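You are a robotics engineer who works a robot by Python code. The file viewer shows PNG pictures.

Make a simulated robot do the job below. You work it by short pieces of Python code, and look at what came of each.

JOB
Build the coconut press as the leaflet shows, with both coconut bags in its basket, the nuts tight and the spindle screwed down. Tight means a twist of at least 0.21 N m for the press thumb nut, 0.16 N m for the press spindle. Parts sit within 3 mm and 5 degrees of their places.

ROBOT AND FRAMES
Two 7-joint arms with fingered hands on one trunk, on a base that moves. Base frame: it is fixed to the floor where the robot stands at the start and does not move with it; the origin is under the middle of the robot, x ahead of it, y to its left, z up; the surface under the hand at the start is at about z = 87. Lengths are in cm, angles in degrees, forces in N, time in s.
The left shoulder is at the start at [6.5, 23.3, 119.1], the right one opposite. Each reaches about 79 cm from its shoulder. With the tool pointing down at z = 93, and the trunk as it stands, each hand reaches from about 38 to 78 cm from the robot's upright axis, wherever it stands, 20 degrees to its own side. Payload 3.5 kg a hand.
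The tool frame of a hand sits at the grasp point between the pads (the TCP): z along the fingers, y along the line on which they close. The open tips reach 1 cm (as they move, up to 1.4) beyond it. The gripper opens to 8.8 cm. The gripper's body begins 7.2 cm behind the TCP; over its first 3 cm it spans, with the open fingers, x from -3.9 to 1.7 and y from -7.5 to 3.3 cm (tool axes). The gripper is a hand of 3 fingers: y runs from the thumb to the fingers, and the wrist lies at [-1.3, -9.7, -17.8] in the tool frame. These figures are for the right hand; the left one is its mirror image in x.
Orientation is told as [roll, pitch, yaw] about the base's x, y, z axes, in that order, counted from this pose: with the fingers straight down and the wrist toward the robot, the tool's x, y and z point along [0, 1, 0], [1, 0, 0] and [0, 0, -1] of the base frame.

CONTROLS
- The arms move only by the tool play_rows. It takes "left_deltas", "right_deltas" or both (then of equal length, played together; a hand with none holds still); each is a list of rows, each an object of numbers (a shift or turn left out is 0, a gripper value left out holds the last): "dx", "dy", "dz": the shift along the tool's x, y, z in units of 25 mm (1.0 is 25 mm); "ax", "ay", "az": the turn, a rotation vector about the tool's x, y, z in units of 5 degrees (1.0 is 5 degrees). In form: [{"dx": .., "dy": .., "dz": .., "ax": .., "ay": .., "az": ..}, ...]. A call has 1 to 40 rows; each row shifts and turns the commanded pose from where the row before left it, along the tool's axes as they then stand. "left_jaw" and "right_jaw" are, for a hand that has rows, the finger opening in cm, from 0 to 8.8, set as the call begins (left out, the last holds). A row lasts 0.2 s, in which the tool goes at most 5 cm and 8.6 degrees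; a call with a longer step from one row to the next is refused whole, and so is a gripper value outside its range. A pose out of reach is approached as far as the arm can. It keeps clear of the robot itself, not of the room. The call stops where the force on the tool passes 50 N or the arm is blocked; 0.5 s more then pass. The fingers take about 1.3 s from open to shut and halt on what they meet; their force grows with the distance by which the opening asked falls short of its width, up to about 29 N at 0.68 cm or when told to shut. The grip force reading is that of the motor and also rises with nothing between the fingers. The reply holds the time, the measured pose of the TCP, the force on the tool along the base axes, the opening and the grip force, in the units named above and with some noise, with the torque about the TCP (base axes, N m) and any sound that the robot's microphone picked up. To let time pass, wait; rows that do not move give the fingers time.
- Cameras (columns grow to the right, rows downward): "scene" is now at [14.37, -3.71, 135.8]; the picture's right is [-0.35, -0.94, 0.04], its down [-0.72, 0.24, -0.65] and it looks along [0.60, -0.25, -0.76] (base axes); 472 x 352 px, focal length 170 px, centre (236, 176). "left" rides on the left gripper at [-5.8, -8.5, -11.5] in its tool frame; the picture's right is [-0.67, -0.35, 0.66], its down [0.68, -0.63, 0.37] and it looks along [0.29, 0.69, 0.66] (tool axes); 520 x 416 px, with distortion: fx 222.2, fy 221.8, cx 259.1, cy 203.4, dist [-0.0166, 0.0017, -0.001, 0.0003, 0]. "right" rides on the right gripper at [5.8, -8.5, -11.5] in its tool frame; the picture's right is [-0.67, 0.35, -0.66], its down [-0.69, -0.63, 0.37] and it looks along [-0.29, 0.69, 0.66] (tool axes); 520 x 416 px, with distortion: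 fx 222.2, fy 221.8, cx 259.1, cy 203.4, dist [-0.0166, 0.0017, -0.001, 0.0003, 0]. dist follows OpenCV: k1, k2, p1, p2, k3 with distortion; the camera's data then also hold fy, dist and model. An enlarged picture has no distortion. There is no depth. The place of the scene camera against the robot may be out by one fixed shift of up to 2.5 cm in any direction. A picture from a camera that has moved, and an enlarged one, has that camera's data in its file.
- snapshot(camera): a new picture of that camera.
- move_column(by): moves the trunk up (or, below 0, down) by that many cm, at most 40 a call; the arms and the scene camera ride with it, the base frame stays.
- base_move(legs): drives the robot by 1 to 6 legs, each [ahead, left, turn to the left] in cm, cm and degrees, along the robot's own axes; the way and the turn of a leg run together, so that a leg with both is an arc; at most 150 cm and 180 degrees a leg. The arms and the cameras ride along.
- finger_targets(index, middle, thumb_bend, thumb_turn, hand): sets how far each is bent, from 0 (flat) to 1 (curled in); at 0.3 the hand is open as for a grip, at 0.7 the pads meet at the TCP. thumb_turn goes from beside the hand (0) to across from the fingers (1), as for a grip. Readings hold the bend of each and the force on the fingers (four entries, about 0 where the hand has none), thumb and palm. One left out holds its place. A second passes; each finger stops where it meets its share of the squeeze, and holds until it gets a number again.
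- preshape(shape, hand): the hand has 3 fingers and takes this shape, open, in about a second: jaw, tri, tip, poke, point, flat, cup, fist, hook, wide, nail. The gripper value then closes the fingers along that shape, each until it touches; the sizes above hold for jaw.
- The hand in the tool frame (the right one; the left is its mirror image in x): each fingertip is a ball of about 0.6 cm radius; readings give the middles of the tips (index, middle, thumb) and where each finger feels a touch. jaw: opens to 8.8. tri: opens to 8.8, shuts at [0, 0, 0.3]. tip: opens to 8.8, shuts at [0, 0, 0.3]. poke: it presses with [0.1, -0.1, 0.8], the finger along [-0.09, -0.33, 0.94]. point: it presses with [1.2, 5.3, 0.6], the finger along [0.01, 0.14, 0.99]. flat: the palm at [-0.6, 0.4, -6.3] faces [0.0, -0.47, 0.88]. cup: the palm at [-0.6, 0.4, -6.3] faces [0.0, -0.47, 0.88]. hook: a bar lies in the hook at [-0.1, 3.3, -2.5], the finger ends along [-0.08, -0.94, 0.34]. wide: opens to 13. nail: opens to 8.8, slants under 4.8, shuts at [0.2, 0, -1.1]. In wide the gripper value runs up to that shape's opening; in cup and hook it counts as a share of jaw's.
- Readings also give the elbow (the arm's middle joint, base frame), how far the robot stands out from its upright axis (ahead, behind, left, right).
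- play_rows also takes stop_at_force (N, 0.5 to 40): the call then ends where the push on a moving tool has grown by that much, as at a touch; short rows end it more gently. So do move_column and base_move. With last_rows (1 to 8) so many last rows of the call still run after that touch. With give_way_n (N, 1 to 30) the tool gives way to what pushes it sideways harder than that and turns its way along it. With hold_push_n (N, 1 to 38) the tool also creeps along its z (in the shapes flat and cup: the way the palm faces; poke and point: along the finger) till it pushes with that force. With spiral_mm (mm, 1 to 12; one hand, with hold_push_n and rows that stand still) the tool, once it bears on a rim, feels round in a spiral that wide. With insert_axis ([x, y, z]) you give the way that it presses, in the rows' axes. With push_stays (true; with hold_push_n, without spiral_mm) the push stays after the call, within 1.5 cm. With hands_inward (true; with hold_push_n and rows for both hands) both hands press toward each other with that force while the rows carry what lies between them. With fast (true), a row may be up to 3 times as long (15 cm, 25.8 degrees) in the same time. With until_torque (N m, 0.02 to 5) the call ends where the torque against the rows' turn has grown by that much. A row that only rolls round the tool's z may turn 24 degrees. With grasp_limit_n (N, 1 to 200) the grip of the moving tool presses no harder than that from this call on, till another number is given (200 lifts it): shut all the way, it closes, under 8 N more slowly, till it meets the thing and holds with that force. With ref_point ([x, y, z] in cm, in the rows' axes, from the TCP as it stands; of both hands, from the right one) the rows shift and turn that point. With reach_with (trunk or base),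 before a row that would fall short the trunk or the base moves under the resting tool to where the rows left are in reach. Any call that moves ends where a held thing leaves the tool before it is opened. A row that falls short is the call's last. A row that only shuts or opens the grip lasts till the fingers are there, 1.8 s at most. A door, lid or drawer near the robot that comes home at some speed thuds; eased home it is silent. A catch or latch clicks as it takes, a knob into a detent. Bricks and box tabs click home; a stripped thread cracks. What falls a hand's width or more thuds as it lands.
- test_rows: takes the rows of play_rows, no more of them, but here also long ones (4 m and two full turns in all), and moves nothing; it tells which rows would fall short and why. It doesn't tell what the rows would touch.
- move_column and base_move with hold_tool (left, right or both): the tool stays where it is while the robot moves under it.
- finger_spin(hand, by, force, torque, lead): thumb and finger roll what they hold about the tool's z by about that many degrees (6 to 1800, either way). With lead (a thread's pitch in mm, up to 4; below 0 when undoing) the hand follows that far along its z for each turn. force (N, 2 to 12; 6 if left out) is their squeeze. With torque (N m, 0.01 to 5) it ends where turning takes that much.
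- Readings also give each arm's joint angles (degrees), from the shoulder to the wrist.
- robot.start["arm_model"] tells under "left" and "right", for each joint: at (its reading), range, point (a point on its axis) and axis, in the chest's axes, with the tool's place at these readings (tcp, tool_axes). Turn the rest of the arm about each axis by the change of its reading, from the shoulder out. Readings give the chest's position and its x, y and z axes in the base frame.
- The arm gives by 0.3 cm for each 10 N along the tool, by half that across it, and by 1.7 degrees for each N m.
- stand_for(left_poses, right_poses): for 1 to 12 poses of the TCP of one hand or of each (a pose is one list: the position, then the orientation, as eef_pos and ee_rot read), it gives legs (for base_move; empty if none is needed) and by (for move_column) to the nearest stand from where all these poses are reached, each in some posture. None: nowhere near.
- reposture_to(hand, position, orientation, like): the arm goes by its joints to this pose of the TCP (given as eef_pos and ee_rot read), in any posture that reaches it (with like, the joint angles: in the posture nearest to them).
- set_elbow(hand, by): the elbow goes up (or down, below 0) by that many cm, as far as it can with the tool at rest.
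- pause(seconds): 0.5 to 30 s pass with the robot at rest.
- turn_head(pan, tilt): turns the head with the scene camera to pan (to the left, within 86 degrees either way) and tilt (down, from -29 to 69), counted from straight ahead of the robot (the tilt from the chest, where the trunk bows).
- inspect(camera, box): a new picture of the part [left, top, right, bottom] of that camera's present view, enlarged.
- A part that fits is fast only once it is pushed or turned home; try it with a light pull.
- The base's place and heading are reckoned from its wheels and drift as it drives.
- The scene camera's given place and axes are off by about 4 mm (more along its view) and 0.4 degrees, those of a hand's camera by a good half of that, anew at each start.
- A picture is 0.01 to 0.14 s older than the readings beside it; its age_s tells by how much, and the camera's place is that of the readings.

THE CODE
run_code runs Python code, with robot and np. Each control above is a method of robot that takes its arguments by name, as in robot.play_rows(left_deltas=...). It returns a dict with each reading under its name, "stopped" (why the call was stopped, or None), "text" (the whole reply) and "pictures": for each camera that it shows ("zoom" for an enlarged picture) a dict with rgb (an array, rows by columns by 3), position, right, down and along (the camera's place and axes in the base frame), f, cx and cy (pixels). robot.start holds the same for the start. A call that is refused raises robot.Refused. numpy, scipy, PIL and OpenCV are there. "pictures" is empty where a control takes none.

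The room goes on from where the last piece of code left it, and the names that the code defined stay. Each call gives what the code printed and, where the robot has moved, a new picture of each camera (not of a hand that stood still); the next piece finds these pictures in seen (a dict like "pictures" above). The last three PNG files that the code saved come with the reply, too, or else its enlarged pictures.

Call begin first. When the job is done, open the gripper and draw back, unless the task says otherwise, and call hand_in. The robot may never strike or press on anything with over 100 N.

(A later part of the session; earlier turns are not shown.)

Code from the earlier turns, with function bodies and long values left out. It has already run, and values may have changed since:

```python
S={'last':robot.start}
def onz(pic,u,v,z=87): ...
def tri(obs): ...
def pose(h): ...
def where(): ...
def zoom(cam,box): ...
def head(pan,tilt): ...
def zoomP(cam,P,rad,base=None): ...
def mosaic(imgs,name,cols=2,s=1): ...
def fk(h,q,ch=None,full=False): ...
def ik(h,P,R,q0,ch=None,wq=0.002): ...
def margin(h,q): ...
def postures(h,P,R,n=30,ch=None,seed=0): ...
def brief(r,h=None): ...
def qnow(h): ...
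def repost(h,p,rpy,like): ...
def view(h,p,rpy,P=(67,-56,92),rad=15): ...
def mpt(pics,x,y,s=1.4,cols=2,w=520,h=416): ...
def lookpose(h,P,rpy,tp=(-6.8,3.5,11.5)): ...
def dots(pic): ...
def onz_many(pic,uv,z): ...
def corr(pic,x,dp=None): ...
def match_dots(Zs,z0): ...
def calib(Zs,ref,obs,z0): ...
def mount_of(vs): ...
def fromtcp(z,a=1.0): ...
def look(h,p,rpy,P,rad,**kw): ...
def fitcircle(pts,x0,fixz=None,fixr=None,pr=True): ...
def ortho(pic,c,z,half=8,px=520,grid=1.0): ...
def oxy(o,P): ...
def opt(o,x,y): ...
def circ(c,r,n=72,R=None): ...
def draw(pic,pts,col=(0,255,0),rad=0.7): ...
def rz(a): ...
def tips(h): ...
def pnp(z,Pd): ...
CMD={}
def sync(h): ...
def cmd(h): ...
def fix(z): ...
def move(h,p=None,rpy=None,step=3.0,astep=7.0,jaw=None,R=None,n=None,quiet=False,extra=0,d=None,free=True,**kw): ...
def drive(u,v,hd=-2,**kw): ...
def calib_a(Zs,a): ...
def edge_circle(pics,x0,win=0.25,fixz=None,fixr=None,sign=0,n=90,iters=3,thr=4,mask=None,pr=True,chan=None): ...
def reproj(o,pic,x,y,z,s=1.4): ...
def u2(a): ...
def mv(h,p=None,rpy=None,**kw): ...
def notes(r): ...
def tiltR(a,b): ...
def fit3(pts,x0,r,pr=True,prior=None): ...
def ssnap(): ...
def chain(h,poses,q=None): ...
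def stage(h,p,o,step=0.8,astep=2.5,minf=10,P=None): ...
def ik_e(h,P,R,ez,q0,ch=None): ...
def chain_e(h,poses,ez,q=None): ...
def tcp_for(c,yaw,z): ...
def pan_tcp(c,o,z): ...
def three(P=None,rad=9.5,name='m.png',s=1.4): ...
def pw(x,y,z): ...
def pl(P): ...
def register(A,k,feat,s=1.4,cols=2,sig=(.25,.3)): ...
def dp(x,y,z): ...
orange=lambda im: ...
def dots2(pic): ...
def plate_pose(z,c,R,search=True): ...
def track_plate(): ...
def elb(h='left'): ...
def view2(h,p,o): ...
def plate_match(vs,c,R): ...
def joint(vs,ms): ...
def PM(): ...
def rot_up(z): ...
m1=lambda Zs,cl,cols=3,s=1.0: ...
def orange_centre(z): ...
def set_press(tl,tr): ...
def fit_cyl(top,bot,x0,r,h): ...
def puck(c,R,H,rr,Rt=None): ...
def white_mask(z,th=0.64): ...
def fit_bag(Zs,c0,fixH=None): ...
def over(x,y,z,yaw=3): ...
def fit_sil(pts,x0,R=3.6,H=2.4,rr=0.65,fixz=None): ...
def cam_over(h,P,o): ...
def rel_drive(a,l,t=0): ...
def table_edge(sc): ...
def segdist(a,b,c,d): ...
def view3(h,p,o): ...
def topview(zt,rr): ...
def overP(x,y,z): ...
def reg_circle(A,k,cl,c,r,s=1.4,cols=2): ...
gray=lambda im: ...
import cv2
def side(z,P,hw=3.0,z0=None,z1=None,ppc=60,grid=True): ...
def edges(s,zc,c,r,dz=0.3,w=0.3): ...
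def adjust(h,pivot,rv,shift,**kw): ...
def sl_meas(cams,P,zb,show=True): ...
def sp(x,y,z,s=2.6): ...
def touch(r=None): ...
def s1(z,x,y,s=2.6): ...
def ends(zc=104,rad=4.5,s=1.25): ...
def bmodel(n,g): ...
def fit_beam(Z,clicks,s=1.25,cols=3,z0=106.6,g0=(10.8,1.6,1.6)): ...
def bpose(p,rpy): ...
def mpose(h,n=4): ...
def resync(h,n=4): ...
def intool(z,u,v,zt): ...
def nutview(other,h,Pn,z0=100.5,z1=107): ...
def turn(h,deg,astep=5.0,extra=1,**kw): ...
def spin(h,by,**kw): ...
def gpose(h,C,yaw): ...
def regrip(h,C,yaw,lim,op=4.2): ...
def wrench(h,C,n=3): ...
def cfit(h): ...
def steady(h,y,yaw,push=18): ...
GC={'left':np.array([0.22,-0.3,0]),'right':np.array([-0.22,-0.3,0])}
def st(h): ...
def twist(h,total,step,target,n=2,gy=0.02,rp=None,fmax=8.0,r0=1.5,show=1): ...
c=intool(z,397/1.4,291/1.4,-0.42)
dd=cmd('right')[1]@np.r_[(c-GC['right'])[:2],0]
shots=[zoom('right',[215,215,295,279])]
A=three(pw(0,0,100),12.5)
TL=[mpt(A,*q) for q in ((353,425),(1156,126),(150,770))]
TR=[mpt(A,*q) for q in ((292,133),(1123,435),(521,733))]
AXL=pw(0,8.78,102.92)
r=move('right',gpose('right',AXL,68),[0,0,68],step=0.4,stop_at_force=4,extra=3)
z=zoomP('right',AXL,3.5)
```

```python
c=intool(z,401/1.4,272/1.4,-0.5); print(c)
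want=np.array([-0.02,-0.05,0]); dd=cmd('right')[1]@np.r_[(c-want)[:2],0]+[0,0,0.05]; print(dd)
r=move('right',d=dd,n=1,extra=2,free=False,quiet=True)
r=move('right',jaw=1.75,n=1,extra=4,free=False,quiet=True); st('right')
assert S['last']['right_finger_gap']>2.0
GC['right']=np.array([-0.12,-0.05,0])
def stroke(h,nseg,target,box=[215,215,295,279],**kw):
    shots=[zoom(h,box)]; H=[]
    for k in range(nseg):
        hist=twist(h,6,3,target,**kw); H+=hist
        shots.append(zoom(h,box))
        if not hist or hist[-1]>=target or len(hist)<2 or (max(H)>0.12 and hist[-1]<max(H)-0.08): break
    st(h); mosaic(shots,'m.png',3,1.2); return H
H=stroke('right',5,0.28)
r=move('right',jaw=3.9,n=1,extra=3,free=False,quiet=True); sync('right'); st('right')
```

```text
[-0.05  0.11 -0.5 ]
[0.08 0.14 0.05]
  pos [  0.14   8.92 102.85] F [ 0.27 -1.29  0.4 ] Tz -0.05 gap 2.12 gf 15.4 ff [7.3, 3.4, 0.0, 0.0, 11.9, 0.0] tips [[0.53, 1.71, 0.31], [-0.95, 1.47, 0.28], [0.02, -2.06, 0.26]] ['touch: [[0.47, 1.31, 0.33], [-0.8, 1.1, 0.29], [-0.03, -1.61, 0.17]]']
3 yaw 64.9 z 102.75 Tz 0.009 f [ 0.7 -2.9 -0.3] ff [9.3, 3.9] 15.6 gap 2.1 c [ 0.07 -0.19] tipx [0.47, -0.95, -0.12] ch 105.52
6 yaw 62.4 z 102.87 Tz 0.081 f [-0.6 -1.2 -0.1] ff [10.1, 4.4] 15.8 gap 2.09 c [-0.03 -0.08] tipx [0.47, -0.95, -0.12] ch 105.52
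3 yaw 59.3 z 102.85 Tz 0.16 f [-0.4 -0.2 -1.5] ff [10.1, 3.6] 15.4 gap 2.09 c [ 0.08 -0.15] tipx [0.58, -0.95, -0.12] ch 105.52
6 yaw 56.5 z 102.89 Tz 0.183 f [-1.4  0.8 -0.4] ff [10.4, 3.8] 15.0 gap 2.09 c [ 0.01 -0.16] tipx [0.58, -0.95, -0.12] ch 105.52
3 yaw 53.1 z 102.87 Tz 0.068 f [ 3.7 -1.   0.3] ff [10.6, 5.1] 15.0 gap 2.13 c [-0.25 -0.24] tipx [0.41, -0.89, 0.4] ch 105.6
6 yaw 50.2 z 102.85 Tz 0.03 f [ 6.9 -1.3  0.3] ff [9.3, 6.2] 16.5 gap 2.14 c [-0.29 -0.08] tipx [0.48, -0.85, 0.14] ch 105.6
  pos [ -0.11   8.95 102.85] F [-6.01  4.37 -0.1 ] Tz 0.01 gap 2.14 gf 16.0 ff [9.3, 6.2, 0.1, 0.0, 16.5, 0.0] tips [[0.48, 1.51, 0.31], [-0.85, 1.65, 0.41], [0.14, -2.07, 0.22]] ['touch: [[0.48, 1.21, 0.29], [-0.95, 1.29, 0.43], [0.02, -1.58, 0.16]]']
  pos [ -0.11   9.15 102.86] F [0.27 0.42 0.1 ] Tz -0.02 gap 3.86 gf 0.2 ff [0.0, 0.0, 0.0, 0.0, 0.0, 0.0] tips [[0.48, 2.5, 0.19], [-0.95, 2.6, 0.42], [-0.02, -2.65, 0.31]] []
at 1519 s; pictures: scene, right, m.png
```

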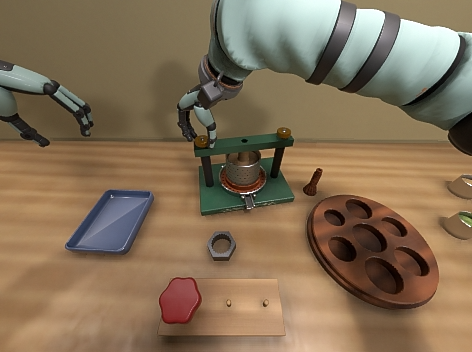

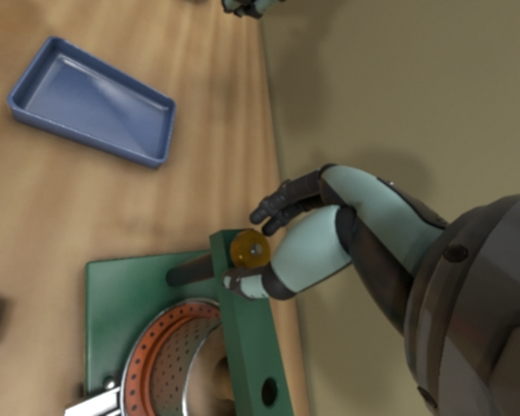

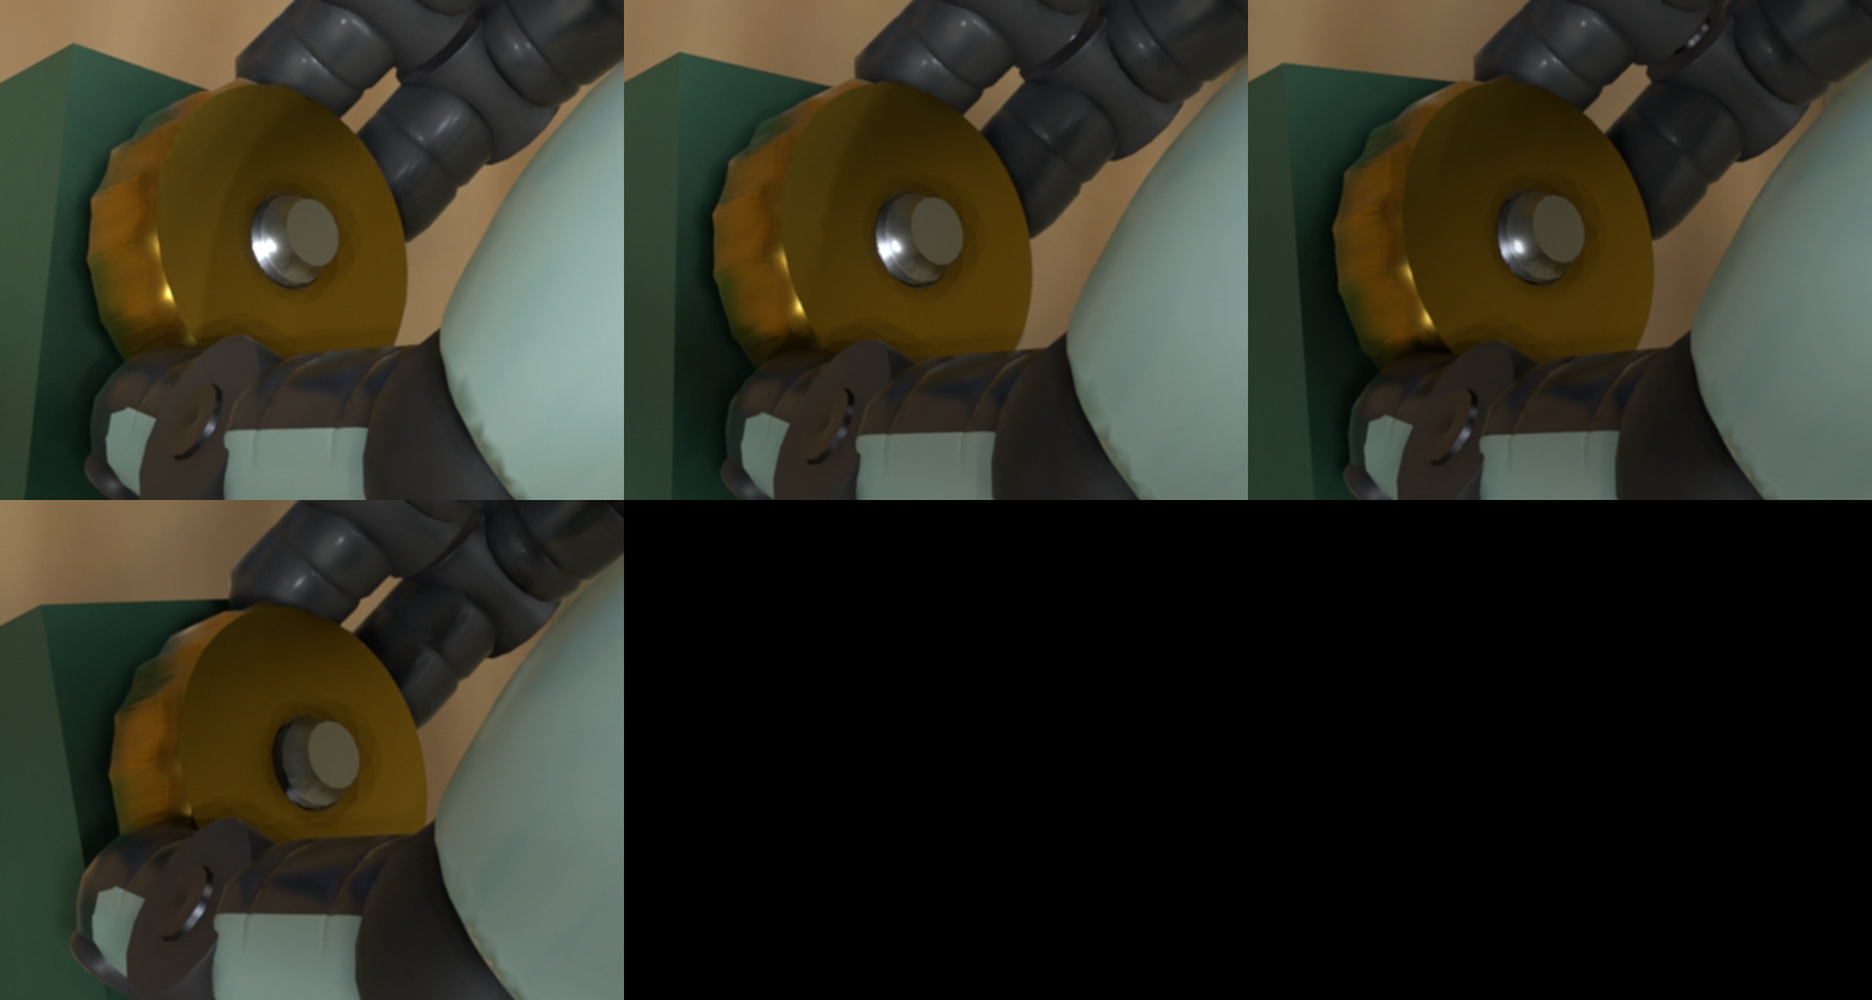

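```python
def findtip(z):
    """centre of the rod's flat top in a hand zoom (grey, unsaturated blob near the middle)"""
    im=cv2.GaussianBlur(z['rgb'],(0,0),1.5); hsv=cv2.cvtColor(im,cv2.COLOR_RGB2HSV).astype(int)
    gold=((hsv[...,0]>10)&(hsv[...,0]<30)&(hsv[...,1]>170)).astype(np.uint8)
    n,lab,stt,cen=cv2.connectedComponentsWithStats(1-gold,connectivity=4)
    best=None
    for i in range(1,n):
        x,y,w,h,a=stt[i]
        if 600<a<4000 and np.hypot(cen[i][0]-280,cen[i][1]-205)<80: best=(x,y,w,h)
    x,y,w,h=best; return x+w-0.30*w, y+h*0.48   # flat top lies to the right in the right camera
def recentre(C,want,yaw=68):
    r=move('right',gpose('right',C,yaw),[0,0,yaw],astep=4,stop_at_force=4,extra=3,quiet=True); assert not r['stopped']
    z=zoomP('right',C,3.5); u,v=findtip(z); c=intool(z,u,v,-0.48); print('tip px',round(u*1.4),round(v*1.4),c)
    assert np.linalg.norm((c-want)[:2])<0.5
    r=move('right',d=cmd('right')[1]@np.r_[(c-want)[:2],0],n=1,extra=2,free=False,quiet=True); return z
def smooth(target,deg=26,asked=1.75):
    r=move('right',jaw=asked,n=1,extra=3,free=False,quiet=True); st('right')
    assert r['right_finger_gap']>1.95
    T0=wrench('right',None,2)[1][2]; s0=zoom('right',[215,215,295,279])
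    r=turn('right',deg,astep=2.0,extra=1,until_torque=float(target-T0),ref_point=[float(x) for x in GC['right']]); st('right')
    print('T0',round(T0,3),'held',wrench('right',None,2)); s1=zoom('right',[215,215,295,279])
    r2=move('right',jaw=3.9,n=1,extra=2,free=False,quiet=True); sync('right'); return r,[s0,s1]
GC['right']=np.array([-0.08,-0.08,0]); AXL=pw(0.05,8.85,102.9)
z=recentre(AXL,np.array([-0.02,-0.08,0]))
r,sh=smooth(0.27)
mosaic([z]+sh,'m.png',3,1.2)
```

```text
tip px 389 292 [ 0.22 -0.14 -0.48]
  pos [ -0.19   8.86 102.8 ] F [ 3.02  0.49 -0.2 ] Tz -0.04 gap 2.04 gf 11.7 ff [8.0, 4.4, 0.0, 0.1, 12.0, 0.0] tips [[0.41, 1.69, 0.41], [-0.91, 1.63, 0.35], [-0.08, -1.91, 0.27]] ['touch: [[0.3, 1.4, 0.37], [-0.86, 1.32, 0.36], [-0.03, -1.56, 0.29]]']
right pos [ 58.63 -53.04 102.95] rot [ 0.4  0.1 42.2] F [-3.68  3.   -0.4 ] T [-0.    0.04  0.16] gap 2.16 gf 18.3 ff [13.8, 7.4, 0.0, 0.0, 16.4, 0.0] q [117  40 -69  91 110 -79  55]
turned 25.7
  pos [ -0.06   8.86 102.95] F [-3.68  3.   -0.4 ] Tz 0.16 gap 2.16 gf 18.3 ff [13.8, 7.4, 0.0, 0.0, 16.4, 0.0] tips [[0.55, 1.61, 0.33], [-0.9, 1.55, 0.29], [0.04, -1.9, 0.19]] ['touch: [[0.39, 1.31, 0.25], [-0.74, 1.33, 0.32], [-0.01, -1.64, 0.23]]']
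T0 0.029 held (array([-3.18,  2.5 ,  0.55]), array([-0.  , -0.01,  0.12]))
at 1533 s; pictures: scene, right, m.png
```

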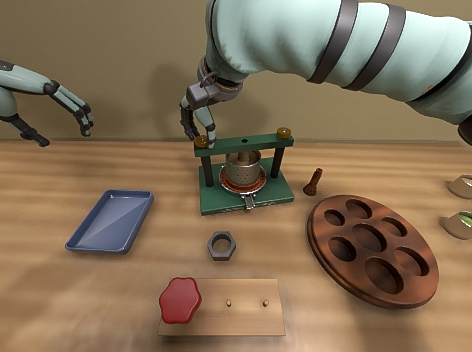

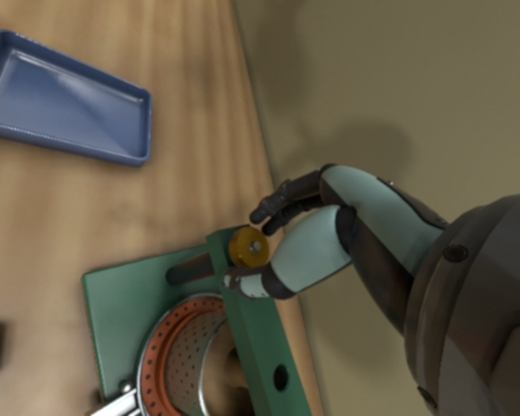

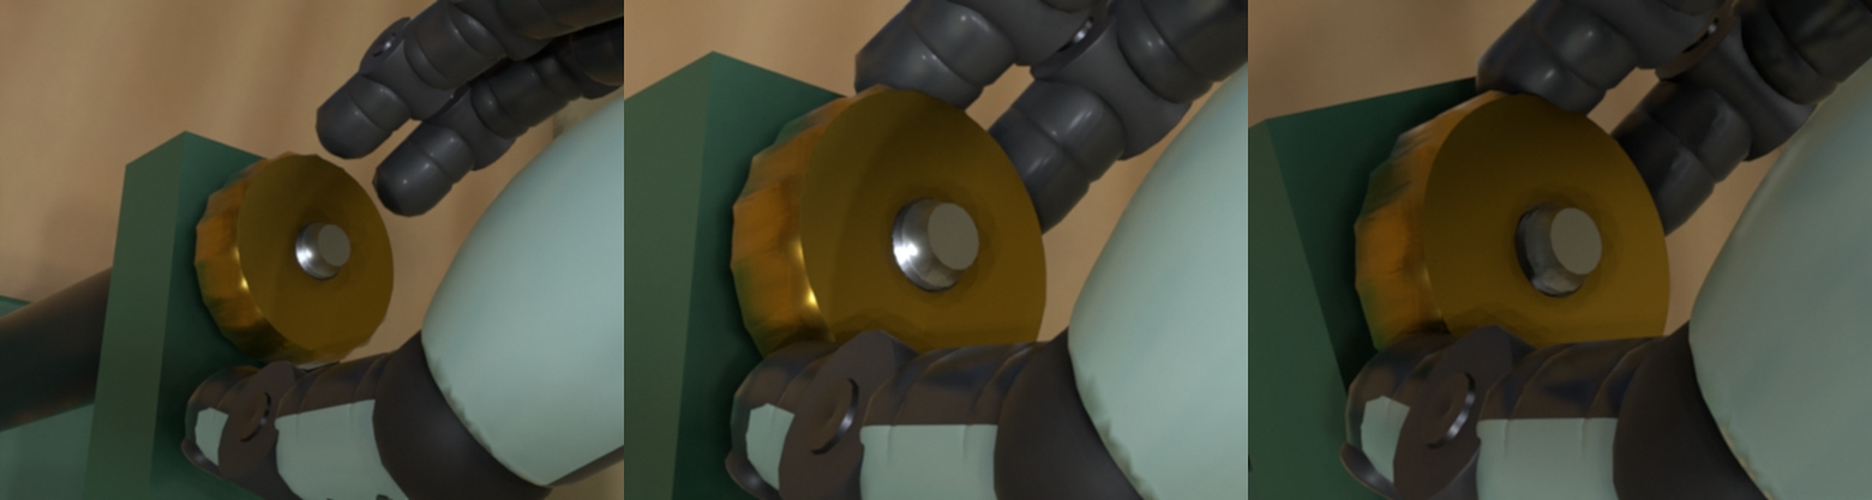

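```python
STD=('time:','left_','right_','trunk travel','robot x','stands out','chest ','head pan','stopped in','fingers rolled','strokes')
LOG=[]
def upd(r):
    S['last']=r
    for l in r['text'].split('\n'):
        if not l.startswith(STD) and 'joints allow' not in l and 'out of reach' not in l: LOG.append((r.get('time'),l)); print('  !!',l)
    return r
z=recentre(AXL,np.array([0.02,-0.08,0]))
r=move('right',jaw=1.55,n=1,extra=3,free=False,quiet=True); st('right')
assert r['right_finger_gap']>1.8
shots=[zoom('right',[215,215,295,279])]; H=[]
for k in range(11):
    h_=twist('right',3,3,0.28); H+=h_; shots.append(zoom('right',[215,215,295,279]))
    if not h_ or h_[-1]>=0.28 or (max(H)>0.12 and H[-1]<max(H)-0.08): break
r=move('right',jaw=3.9,n=1,extra=2,free=False,quiet=True); sync('right')
mosaic([s['rgb'][40:330,50:380] for s in shots],'m.png',4,1.4)
```

```text
tip px 391 285 [ 0.06 -0.19 -0.48]
  pos [ -0.01   8.67 102.95] F [ 0.02 -1.49  0.1 ] Tz -0.02 gap 2.1 gf 24.7 ff [16.5, 7.2, 0.0, 0.0, 25.4, 0.1] tips [[0.29, 1.82, 0.26], [-0.93, 1.6, 0.29], [-0.08, -1.76, 0.22]] ['touch: [[0.35, 1.51, 0.31], [-0.82, 1.31, 0.18], [0.0, -1.54, 0.2]]']
3 yaw 64.7 z 102.93 Tz -0.075 f [-2.7 -2.4 -0.9] ff [15.6, 6.0] 24.0 gap 2.14 c [0.04 0.05] tipx [0.59, -0.86, 0.04] ch 105.46
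3 yaw 61.9 z 102.93 Tz 0.057 f [-3.1  0.1 -1.3] ff [15.5, 6.4] 23.1 gap 2.14 c [0.07 0.11] tipx [0.69, -0.86, -0.06] ch 105.46
3 yaw 58.8 z 102.94 Tz 0.066 f [-5.5 -0.1 -1.2] ff [16.3, 6.0] 22.5 gap 2.09 c [0.09 0.09] tipx [0.69, -0.99, -0.05] ch 105.55
3 yaw 55.9 z 102.97 Tz 0.209 f [-1.5 -0.9  0.6] ff [16.0, 5.3] 22.1 gap 2.07 c [0.13 0.07] tipx [0.56, -0.99, -0.05] ch 105.55
3 yaw 52.9 z 102.97 Tz 0.253 f [-3.4 -1.1 -0.1] ff [15.8, 5.2] 23.8 gap 2.07 c [0.18 0.07] tipx [0.56, -0.93, -0.11] ch 105.55
3 yaw 50.1 z 102.94 Tz 0.25 f [-5.8  0.7 -1.3] ff [16.6, 6.4] 23.7 gap 2.06 c [0.16 0.  ] tipx [0.56, -1.0, -0.01] ch 105.55
3 yaw 47.2 z 103.05 Tz 0.275 f [-6.2 -0.2  0. ] ff [16.5, 5.5] 22.8 gap 2.06 c [0.12 0.02] tipx [0.56, -0.96, 0.13] ch 105.44
3 yaw 44.4 z 103.04 Tz 0.28 f [-5.8  0.9 -0.1] ff [16.6, 6.1] 22.8 gap 2.06 c [0.18 0.02] tipx [0.56, -0.96, 0.13] ch 105.44
3 yaw 41.4 z 103.05 Tz 0.297 f [-5.4 -1.4  0.2] ff [16.6, 5.0] 22.9 gap 2.06 c [0.2  0.02] tipx [0.56, -0.96, 0.13] ch 105.44
at 1554 s; pictures: scene, right, m.png
```

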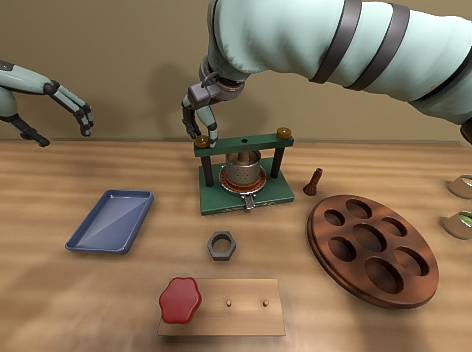

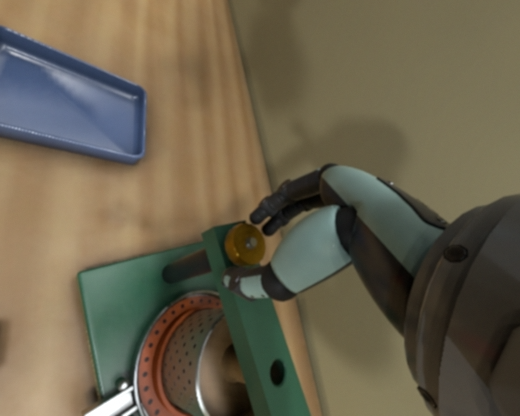

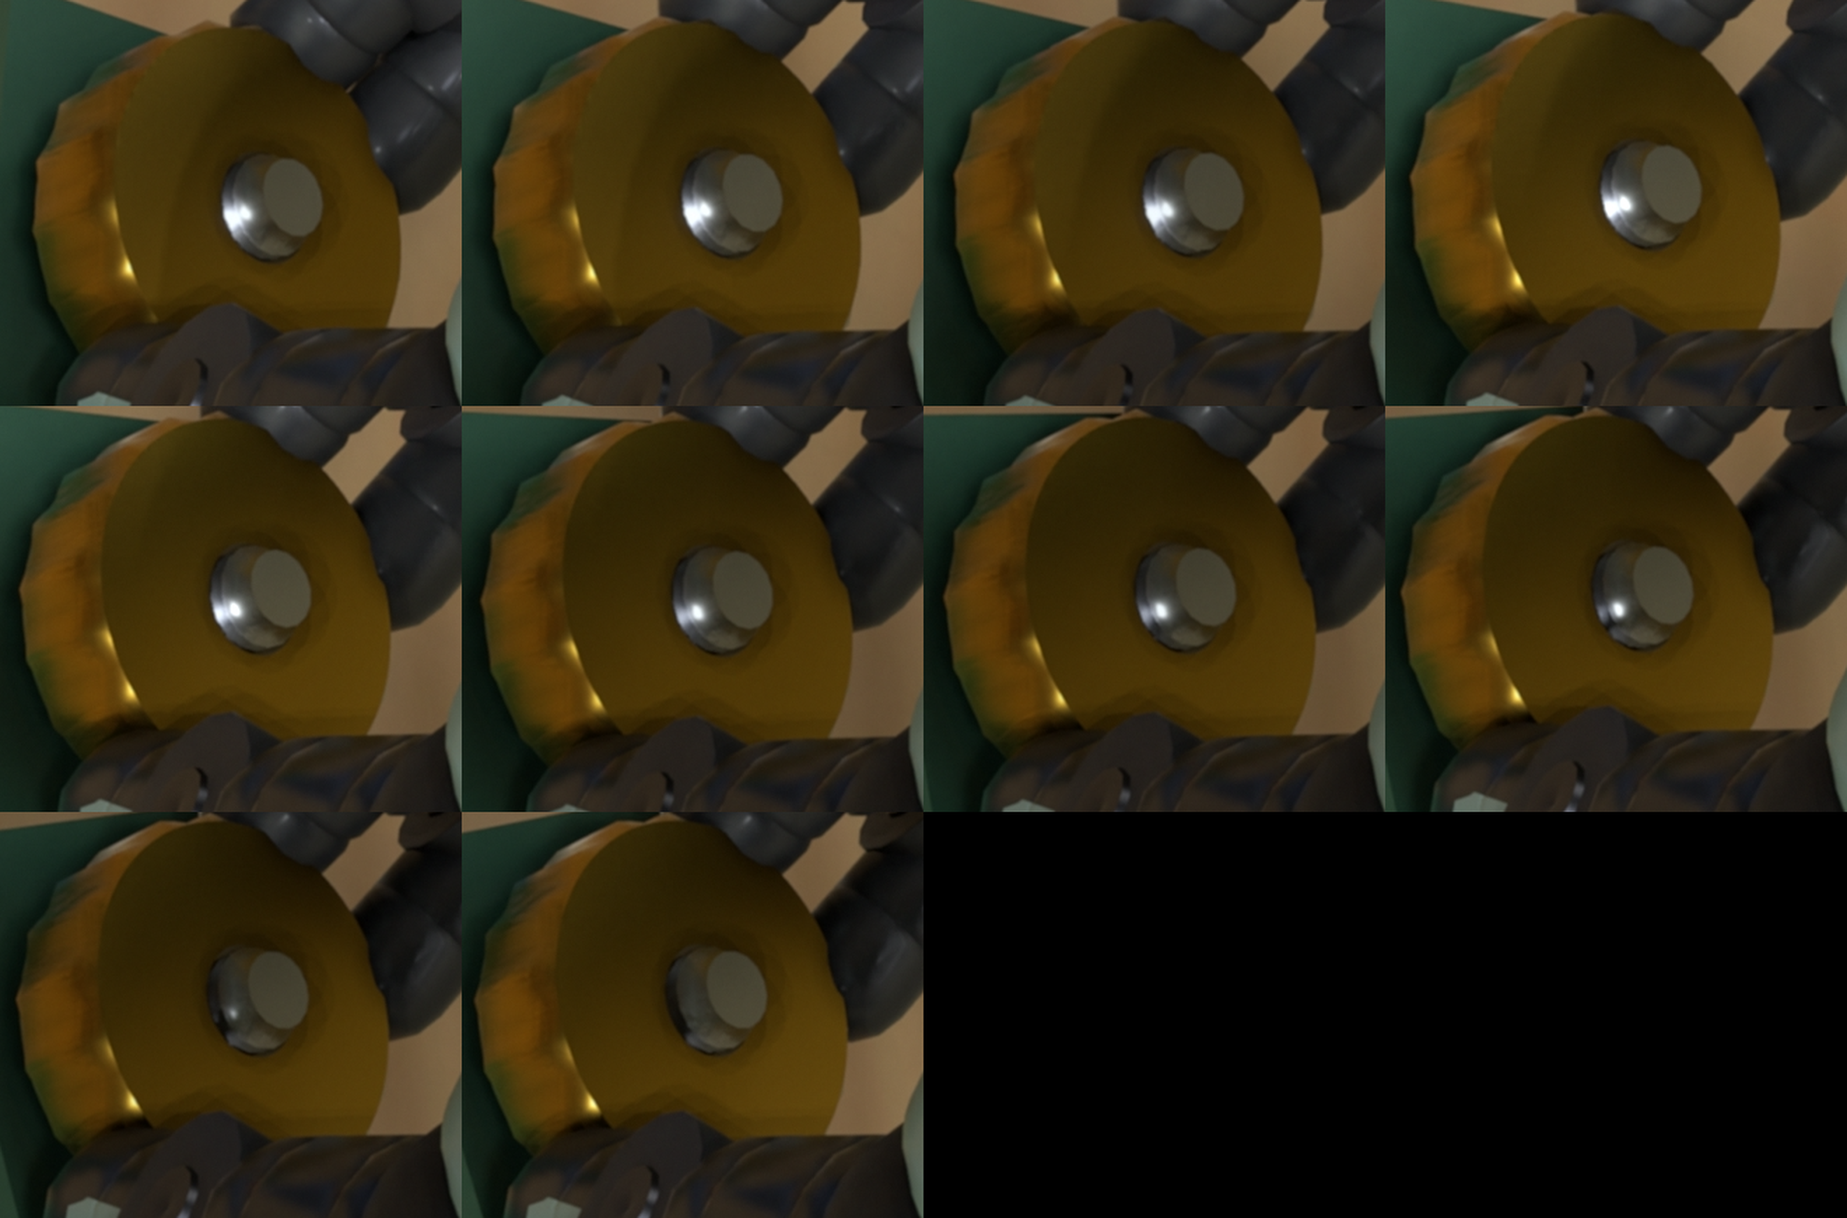

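```python
r=move('right',d=[0,0,3.5],step=0.7,stop_at_force=5,quiet=True); assert not r['stopped']
AXR=pw(0,-8.85,102.9)
mv('right',gpose('right',AXR+[0,0,3.5],68),[0,0,68],step=2,extra=2)
z=zoomP('right',AXR,3.5); mosaic([z],'m.png',1,1.4); print(pose('right')[0])
```

```text
[ 59.83 -70.73 106.45]
at 1558 s; pictures: scene, right, m.png
```

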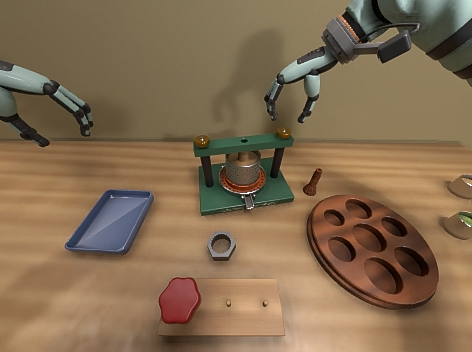

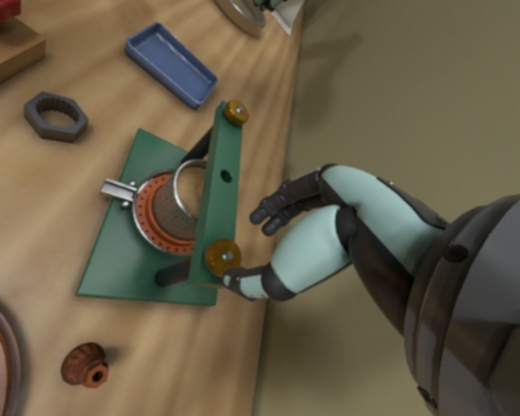

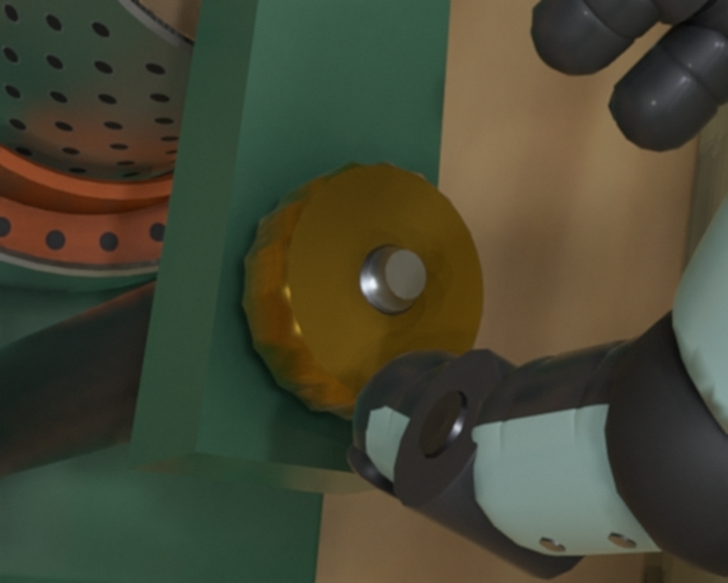

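```python
t=onz(fix(z),405/1.4,274/1.4,103.35); print(pl(t)); AXR=np.r_[t[:2],102.9]
r=move('right',gpose('right',AXR,68),[0,0,68],step=0.4,stop_at_force=4,extra=2,quiet=True); assert not r['stopped']
z=recentre(AXR,np.array([-0.04,-0.08,0]))
r=move('right',jaw=1.55,n=1,extra=3,free=False,quiet=True); st('right')
assert r['right_finger_gap']>1.8
shots=[zoom('right',[215,215,295,279])]; H=[]
for k in range(11):
    h_=twist('right',3,3,0.28); H+=h_; shots.append(zoom('right',[215,215,295,279]))
    if not h_ or h_[-1]>=0.28 or (max(H)>0.12 and H[-1]<max(H)-0.08): break
r=move('right',jaw=3.9,n=1,extra=2,free=False,quiet=True); sync('right')
mosaic([s['rgb'][40:330,50:380] for s in shots],'m.png',4,1.4)
```

```text
[  0.08  -8.78 103.35]
tip px 392 297 [-0.23 -0.14 -0.48]
  pos [ -0.05  -8.83 102.91] F [-1.49 -2.59  0.2 ] Tz 0.0 gap 2.1 gf 27.0 ff [17.1, 7.2, 0.1, 0.0, 26.9, 0.0] tips [[0.39, 1.65, 0.34], [-0.91, 1.68, 0.19], [-0.03, -1.8, 0.2]] ['touch: [[0.42, 1.34, 0.25], [-0.79, 1.23, 0.18], [-0.05, -1.46, 0.23]]']
3 yaw 64.8 z 102.93 Tz 0.082 f [-0.4 -2.9 -0.8] ff [13.5, 4.5] 21.8 gap 2.06 c [0.   0.05] tipx [0.59, -0.94, -0.03] ch 105.47
3 yaw 62.1 z 102.9 Tz 0.123 f [-2.4 -0.4 -1. ] ff [16.3, 6.8] 23.7 gap 2.13 c [-0.2  -0.02] tipx [0.59, -0.94, -0.18] ch 105.54
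3 yaw 58.8 z 103.09 Tz -0.052 f [13.   9.6  0.1] ff [2.2, 1.7] 12.8 gap 1.51 c [-0.53 -0.31] tipx [0.49, -0.91, 1.31] ch 105.48
ABORT drift
at 1573 s; pictures: scene, right, m.png
```

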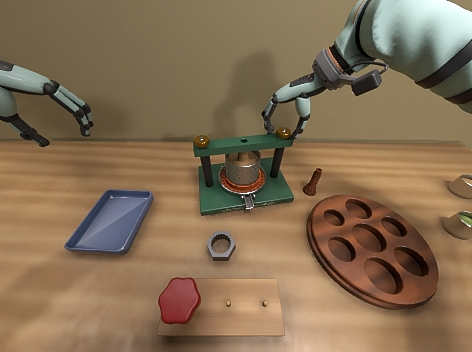

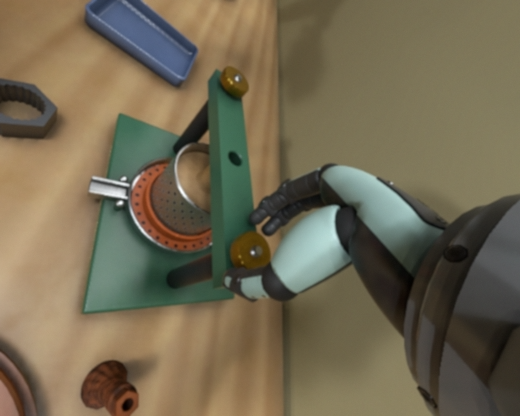

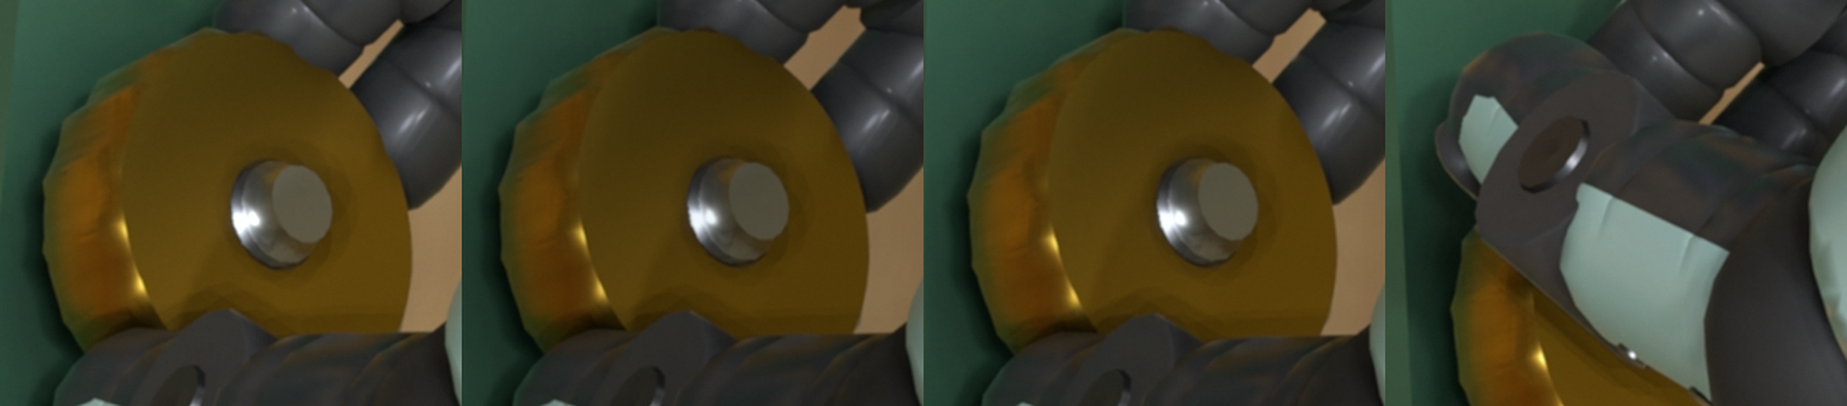

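```python
z=recentre(AXR,np.array([0.04,-0.08,0]))
r=move('right',jaw=1.65,n=1,extra=2,free=False,quiet=True); st('right')
assert r['right_finger_gap']>1.85
shots=[zoom('right',[215,215,295,279])]; H=[]
for k in range(10):
    h_=twist('right',3.5,3.5,0.28,n=2); H+=h_; shots.append(zoom('right',[215,215,295,279]))
    if not h_ or h_[-1]>=0.28 or (max(H)>0.1 and H[-1]<max(H)-0.08): break
r=move('right',jaw=3.9,n=1,extra=2,free=False,quiet=True); sync('right')
mosaic([s['rgb'][40:330,50:380] for s in shots],'m.png',4,1.4)
```

```text
tip px 400 284 [ 0.21  0.21 -0.48]
  pos [  0.23  -8.99 102.87] F [ 1.5  -2.86 -0.4 ] Tz -0.08 gap 2.11 gf 22.7 ff [16.5, 4.9, 0.0, 0.0, 24.1, 0.1] tips [[0.58, 1.67, 0.23], [-0.89, 1.51, 0.23], [-0.03, -1.79, 0.24]] ['touch: [[0.65, 1.41, 0.24], [-0.73, 1.17, 0.17], [0.01, -1.44, 0.18]]']
3.5 yaw 64.3 z 102.88 Tz -0.082 f [-3.6 -1.7  0.4] ff [14.2, 4.8] 20.0 gap 2.18 c [0.21 0.02] tipx [0.63, -0.99, -0.03] ch 105.48
3.5 yaw 61.1 z 102.87 Tz 0.024 f [-2.7 -1.1 -0.4] ff [14.5, 3.6] 19.5 gap 2.18 c [ 0.35 -0.02] tipx [0.7, -0.93, -0.21] ch 105.48
3.5 yaw 57.9 z 102.78 Tz 0.153 f [-2.7 -0.4  0.5] ff [16.0, 4.5] 21.2 gap 2.19 c [0.2  0.02] tipx [0.61, -0.93, -0.17] ch 105.48
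3.5 yaw 54.5 z 102.75 Tz 0.264 f [-2.6 -0.8 -2. ] ff [17.0, 4.3] 22.7 gap 2.15 c [ 0.31 -0.02] tipx [0.58, -0.93, -0.17] ch 105.48
3.5 yaw 51.2 z 102.78 Tz 0.259 f [-3.8 -2.  -0.1] ff [16.4, 3.5] 23.6 gap 2.15 c [0.22 0.  ] tipx [0.58, -0.93, -0.11] ch 105.48
3.5 yaw 47.3 z 102.8 Tz 0.18 f [-8.8 -3.  -1.2] ff [13.5, 1.8] 21.1 gap 2.1 c [0.49 0.11] tipx [0.2, -0.9, 0.07] ch 105.52
ABORT drift
at 1589 s; pictures: scene, right, m.png
```

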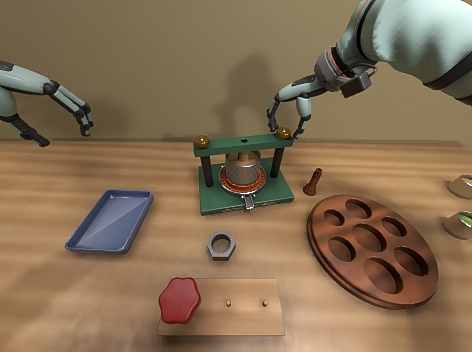

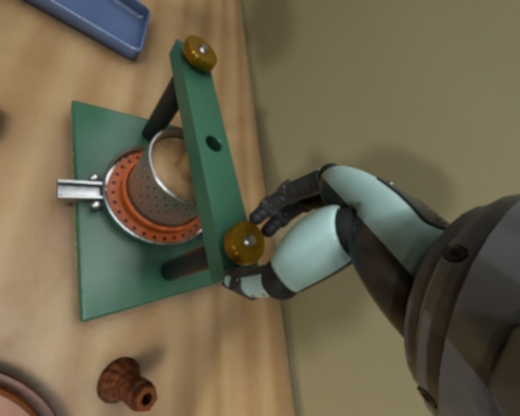

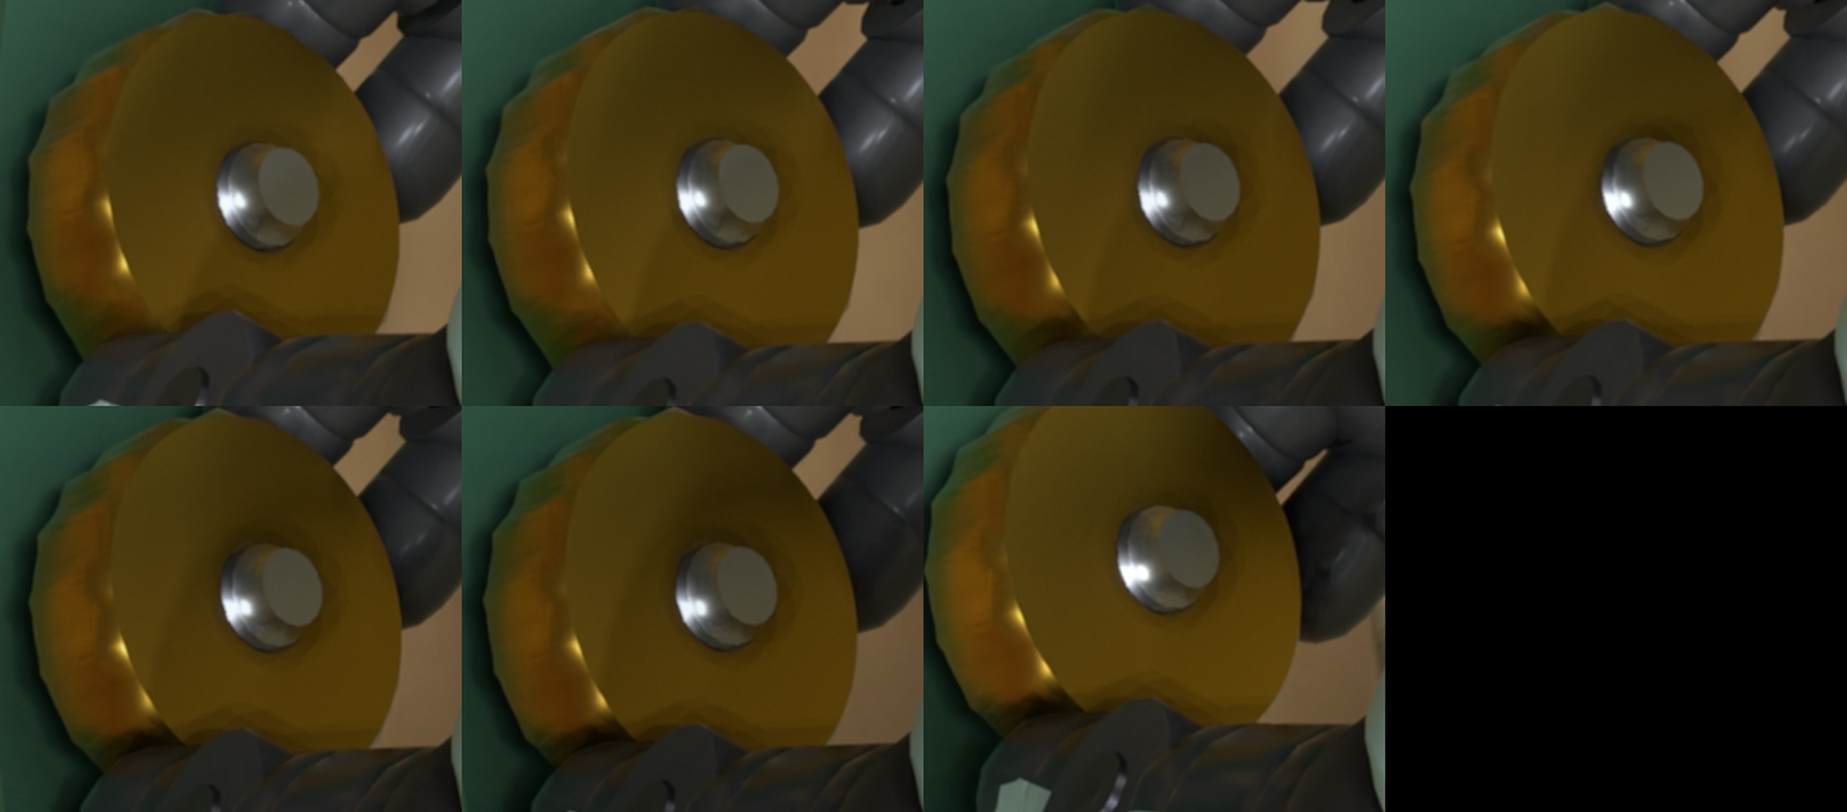

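```python
r=move('right',d=[0,0,4.5],step=0.7,stop_at_force=5,quiet=True); assert not r['stopped']
mv('right',pw(-3,-16,109),[0,0,55])
mv('left',pw(-4,22,109),[0,0,-58])
r=upd(robot.move_column(by=11,hold_tool='both')); notes(r); where(); CMD.clear(); elb('left'); elb('right')
head(0,48); sc=ssnap()
K0=np.array([33,-50.3,95])
z=fix(zoomP('scene',K0,7)); A=three(pw(0,0,99),13,name='m0.png')
mosaic([sc,z],'m.png',2,1.8)
```

```text
robot [  4.42 -55.04] -6.199999999999999 chest z 117.42 travel [-24.9, 20.5]
elbow [ 31.9   -8.49 121.84] [ 75.  80. -52. 114. 120. -72.  21.]
elbow [  28.8  -101.17  120.69] [ 82.  65. -55.  90. 127. -79.   4.]
at 1597 s; pictures: scene, right, left, m0.png, m.png
```

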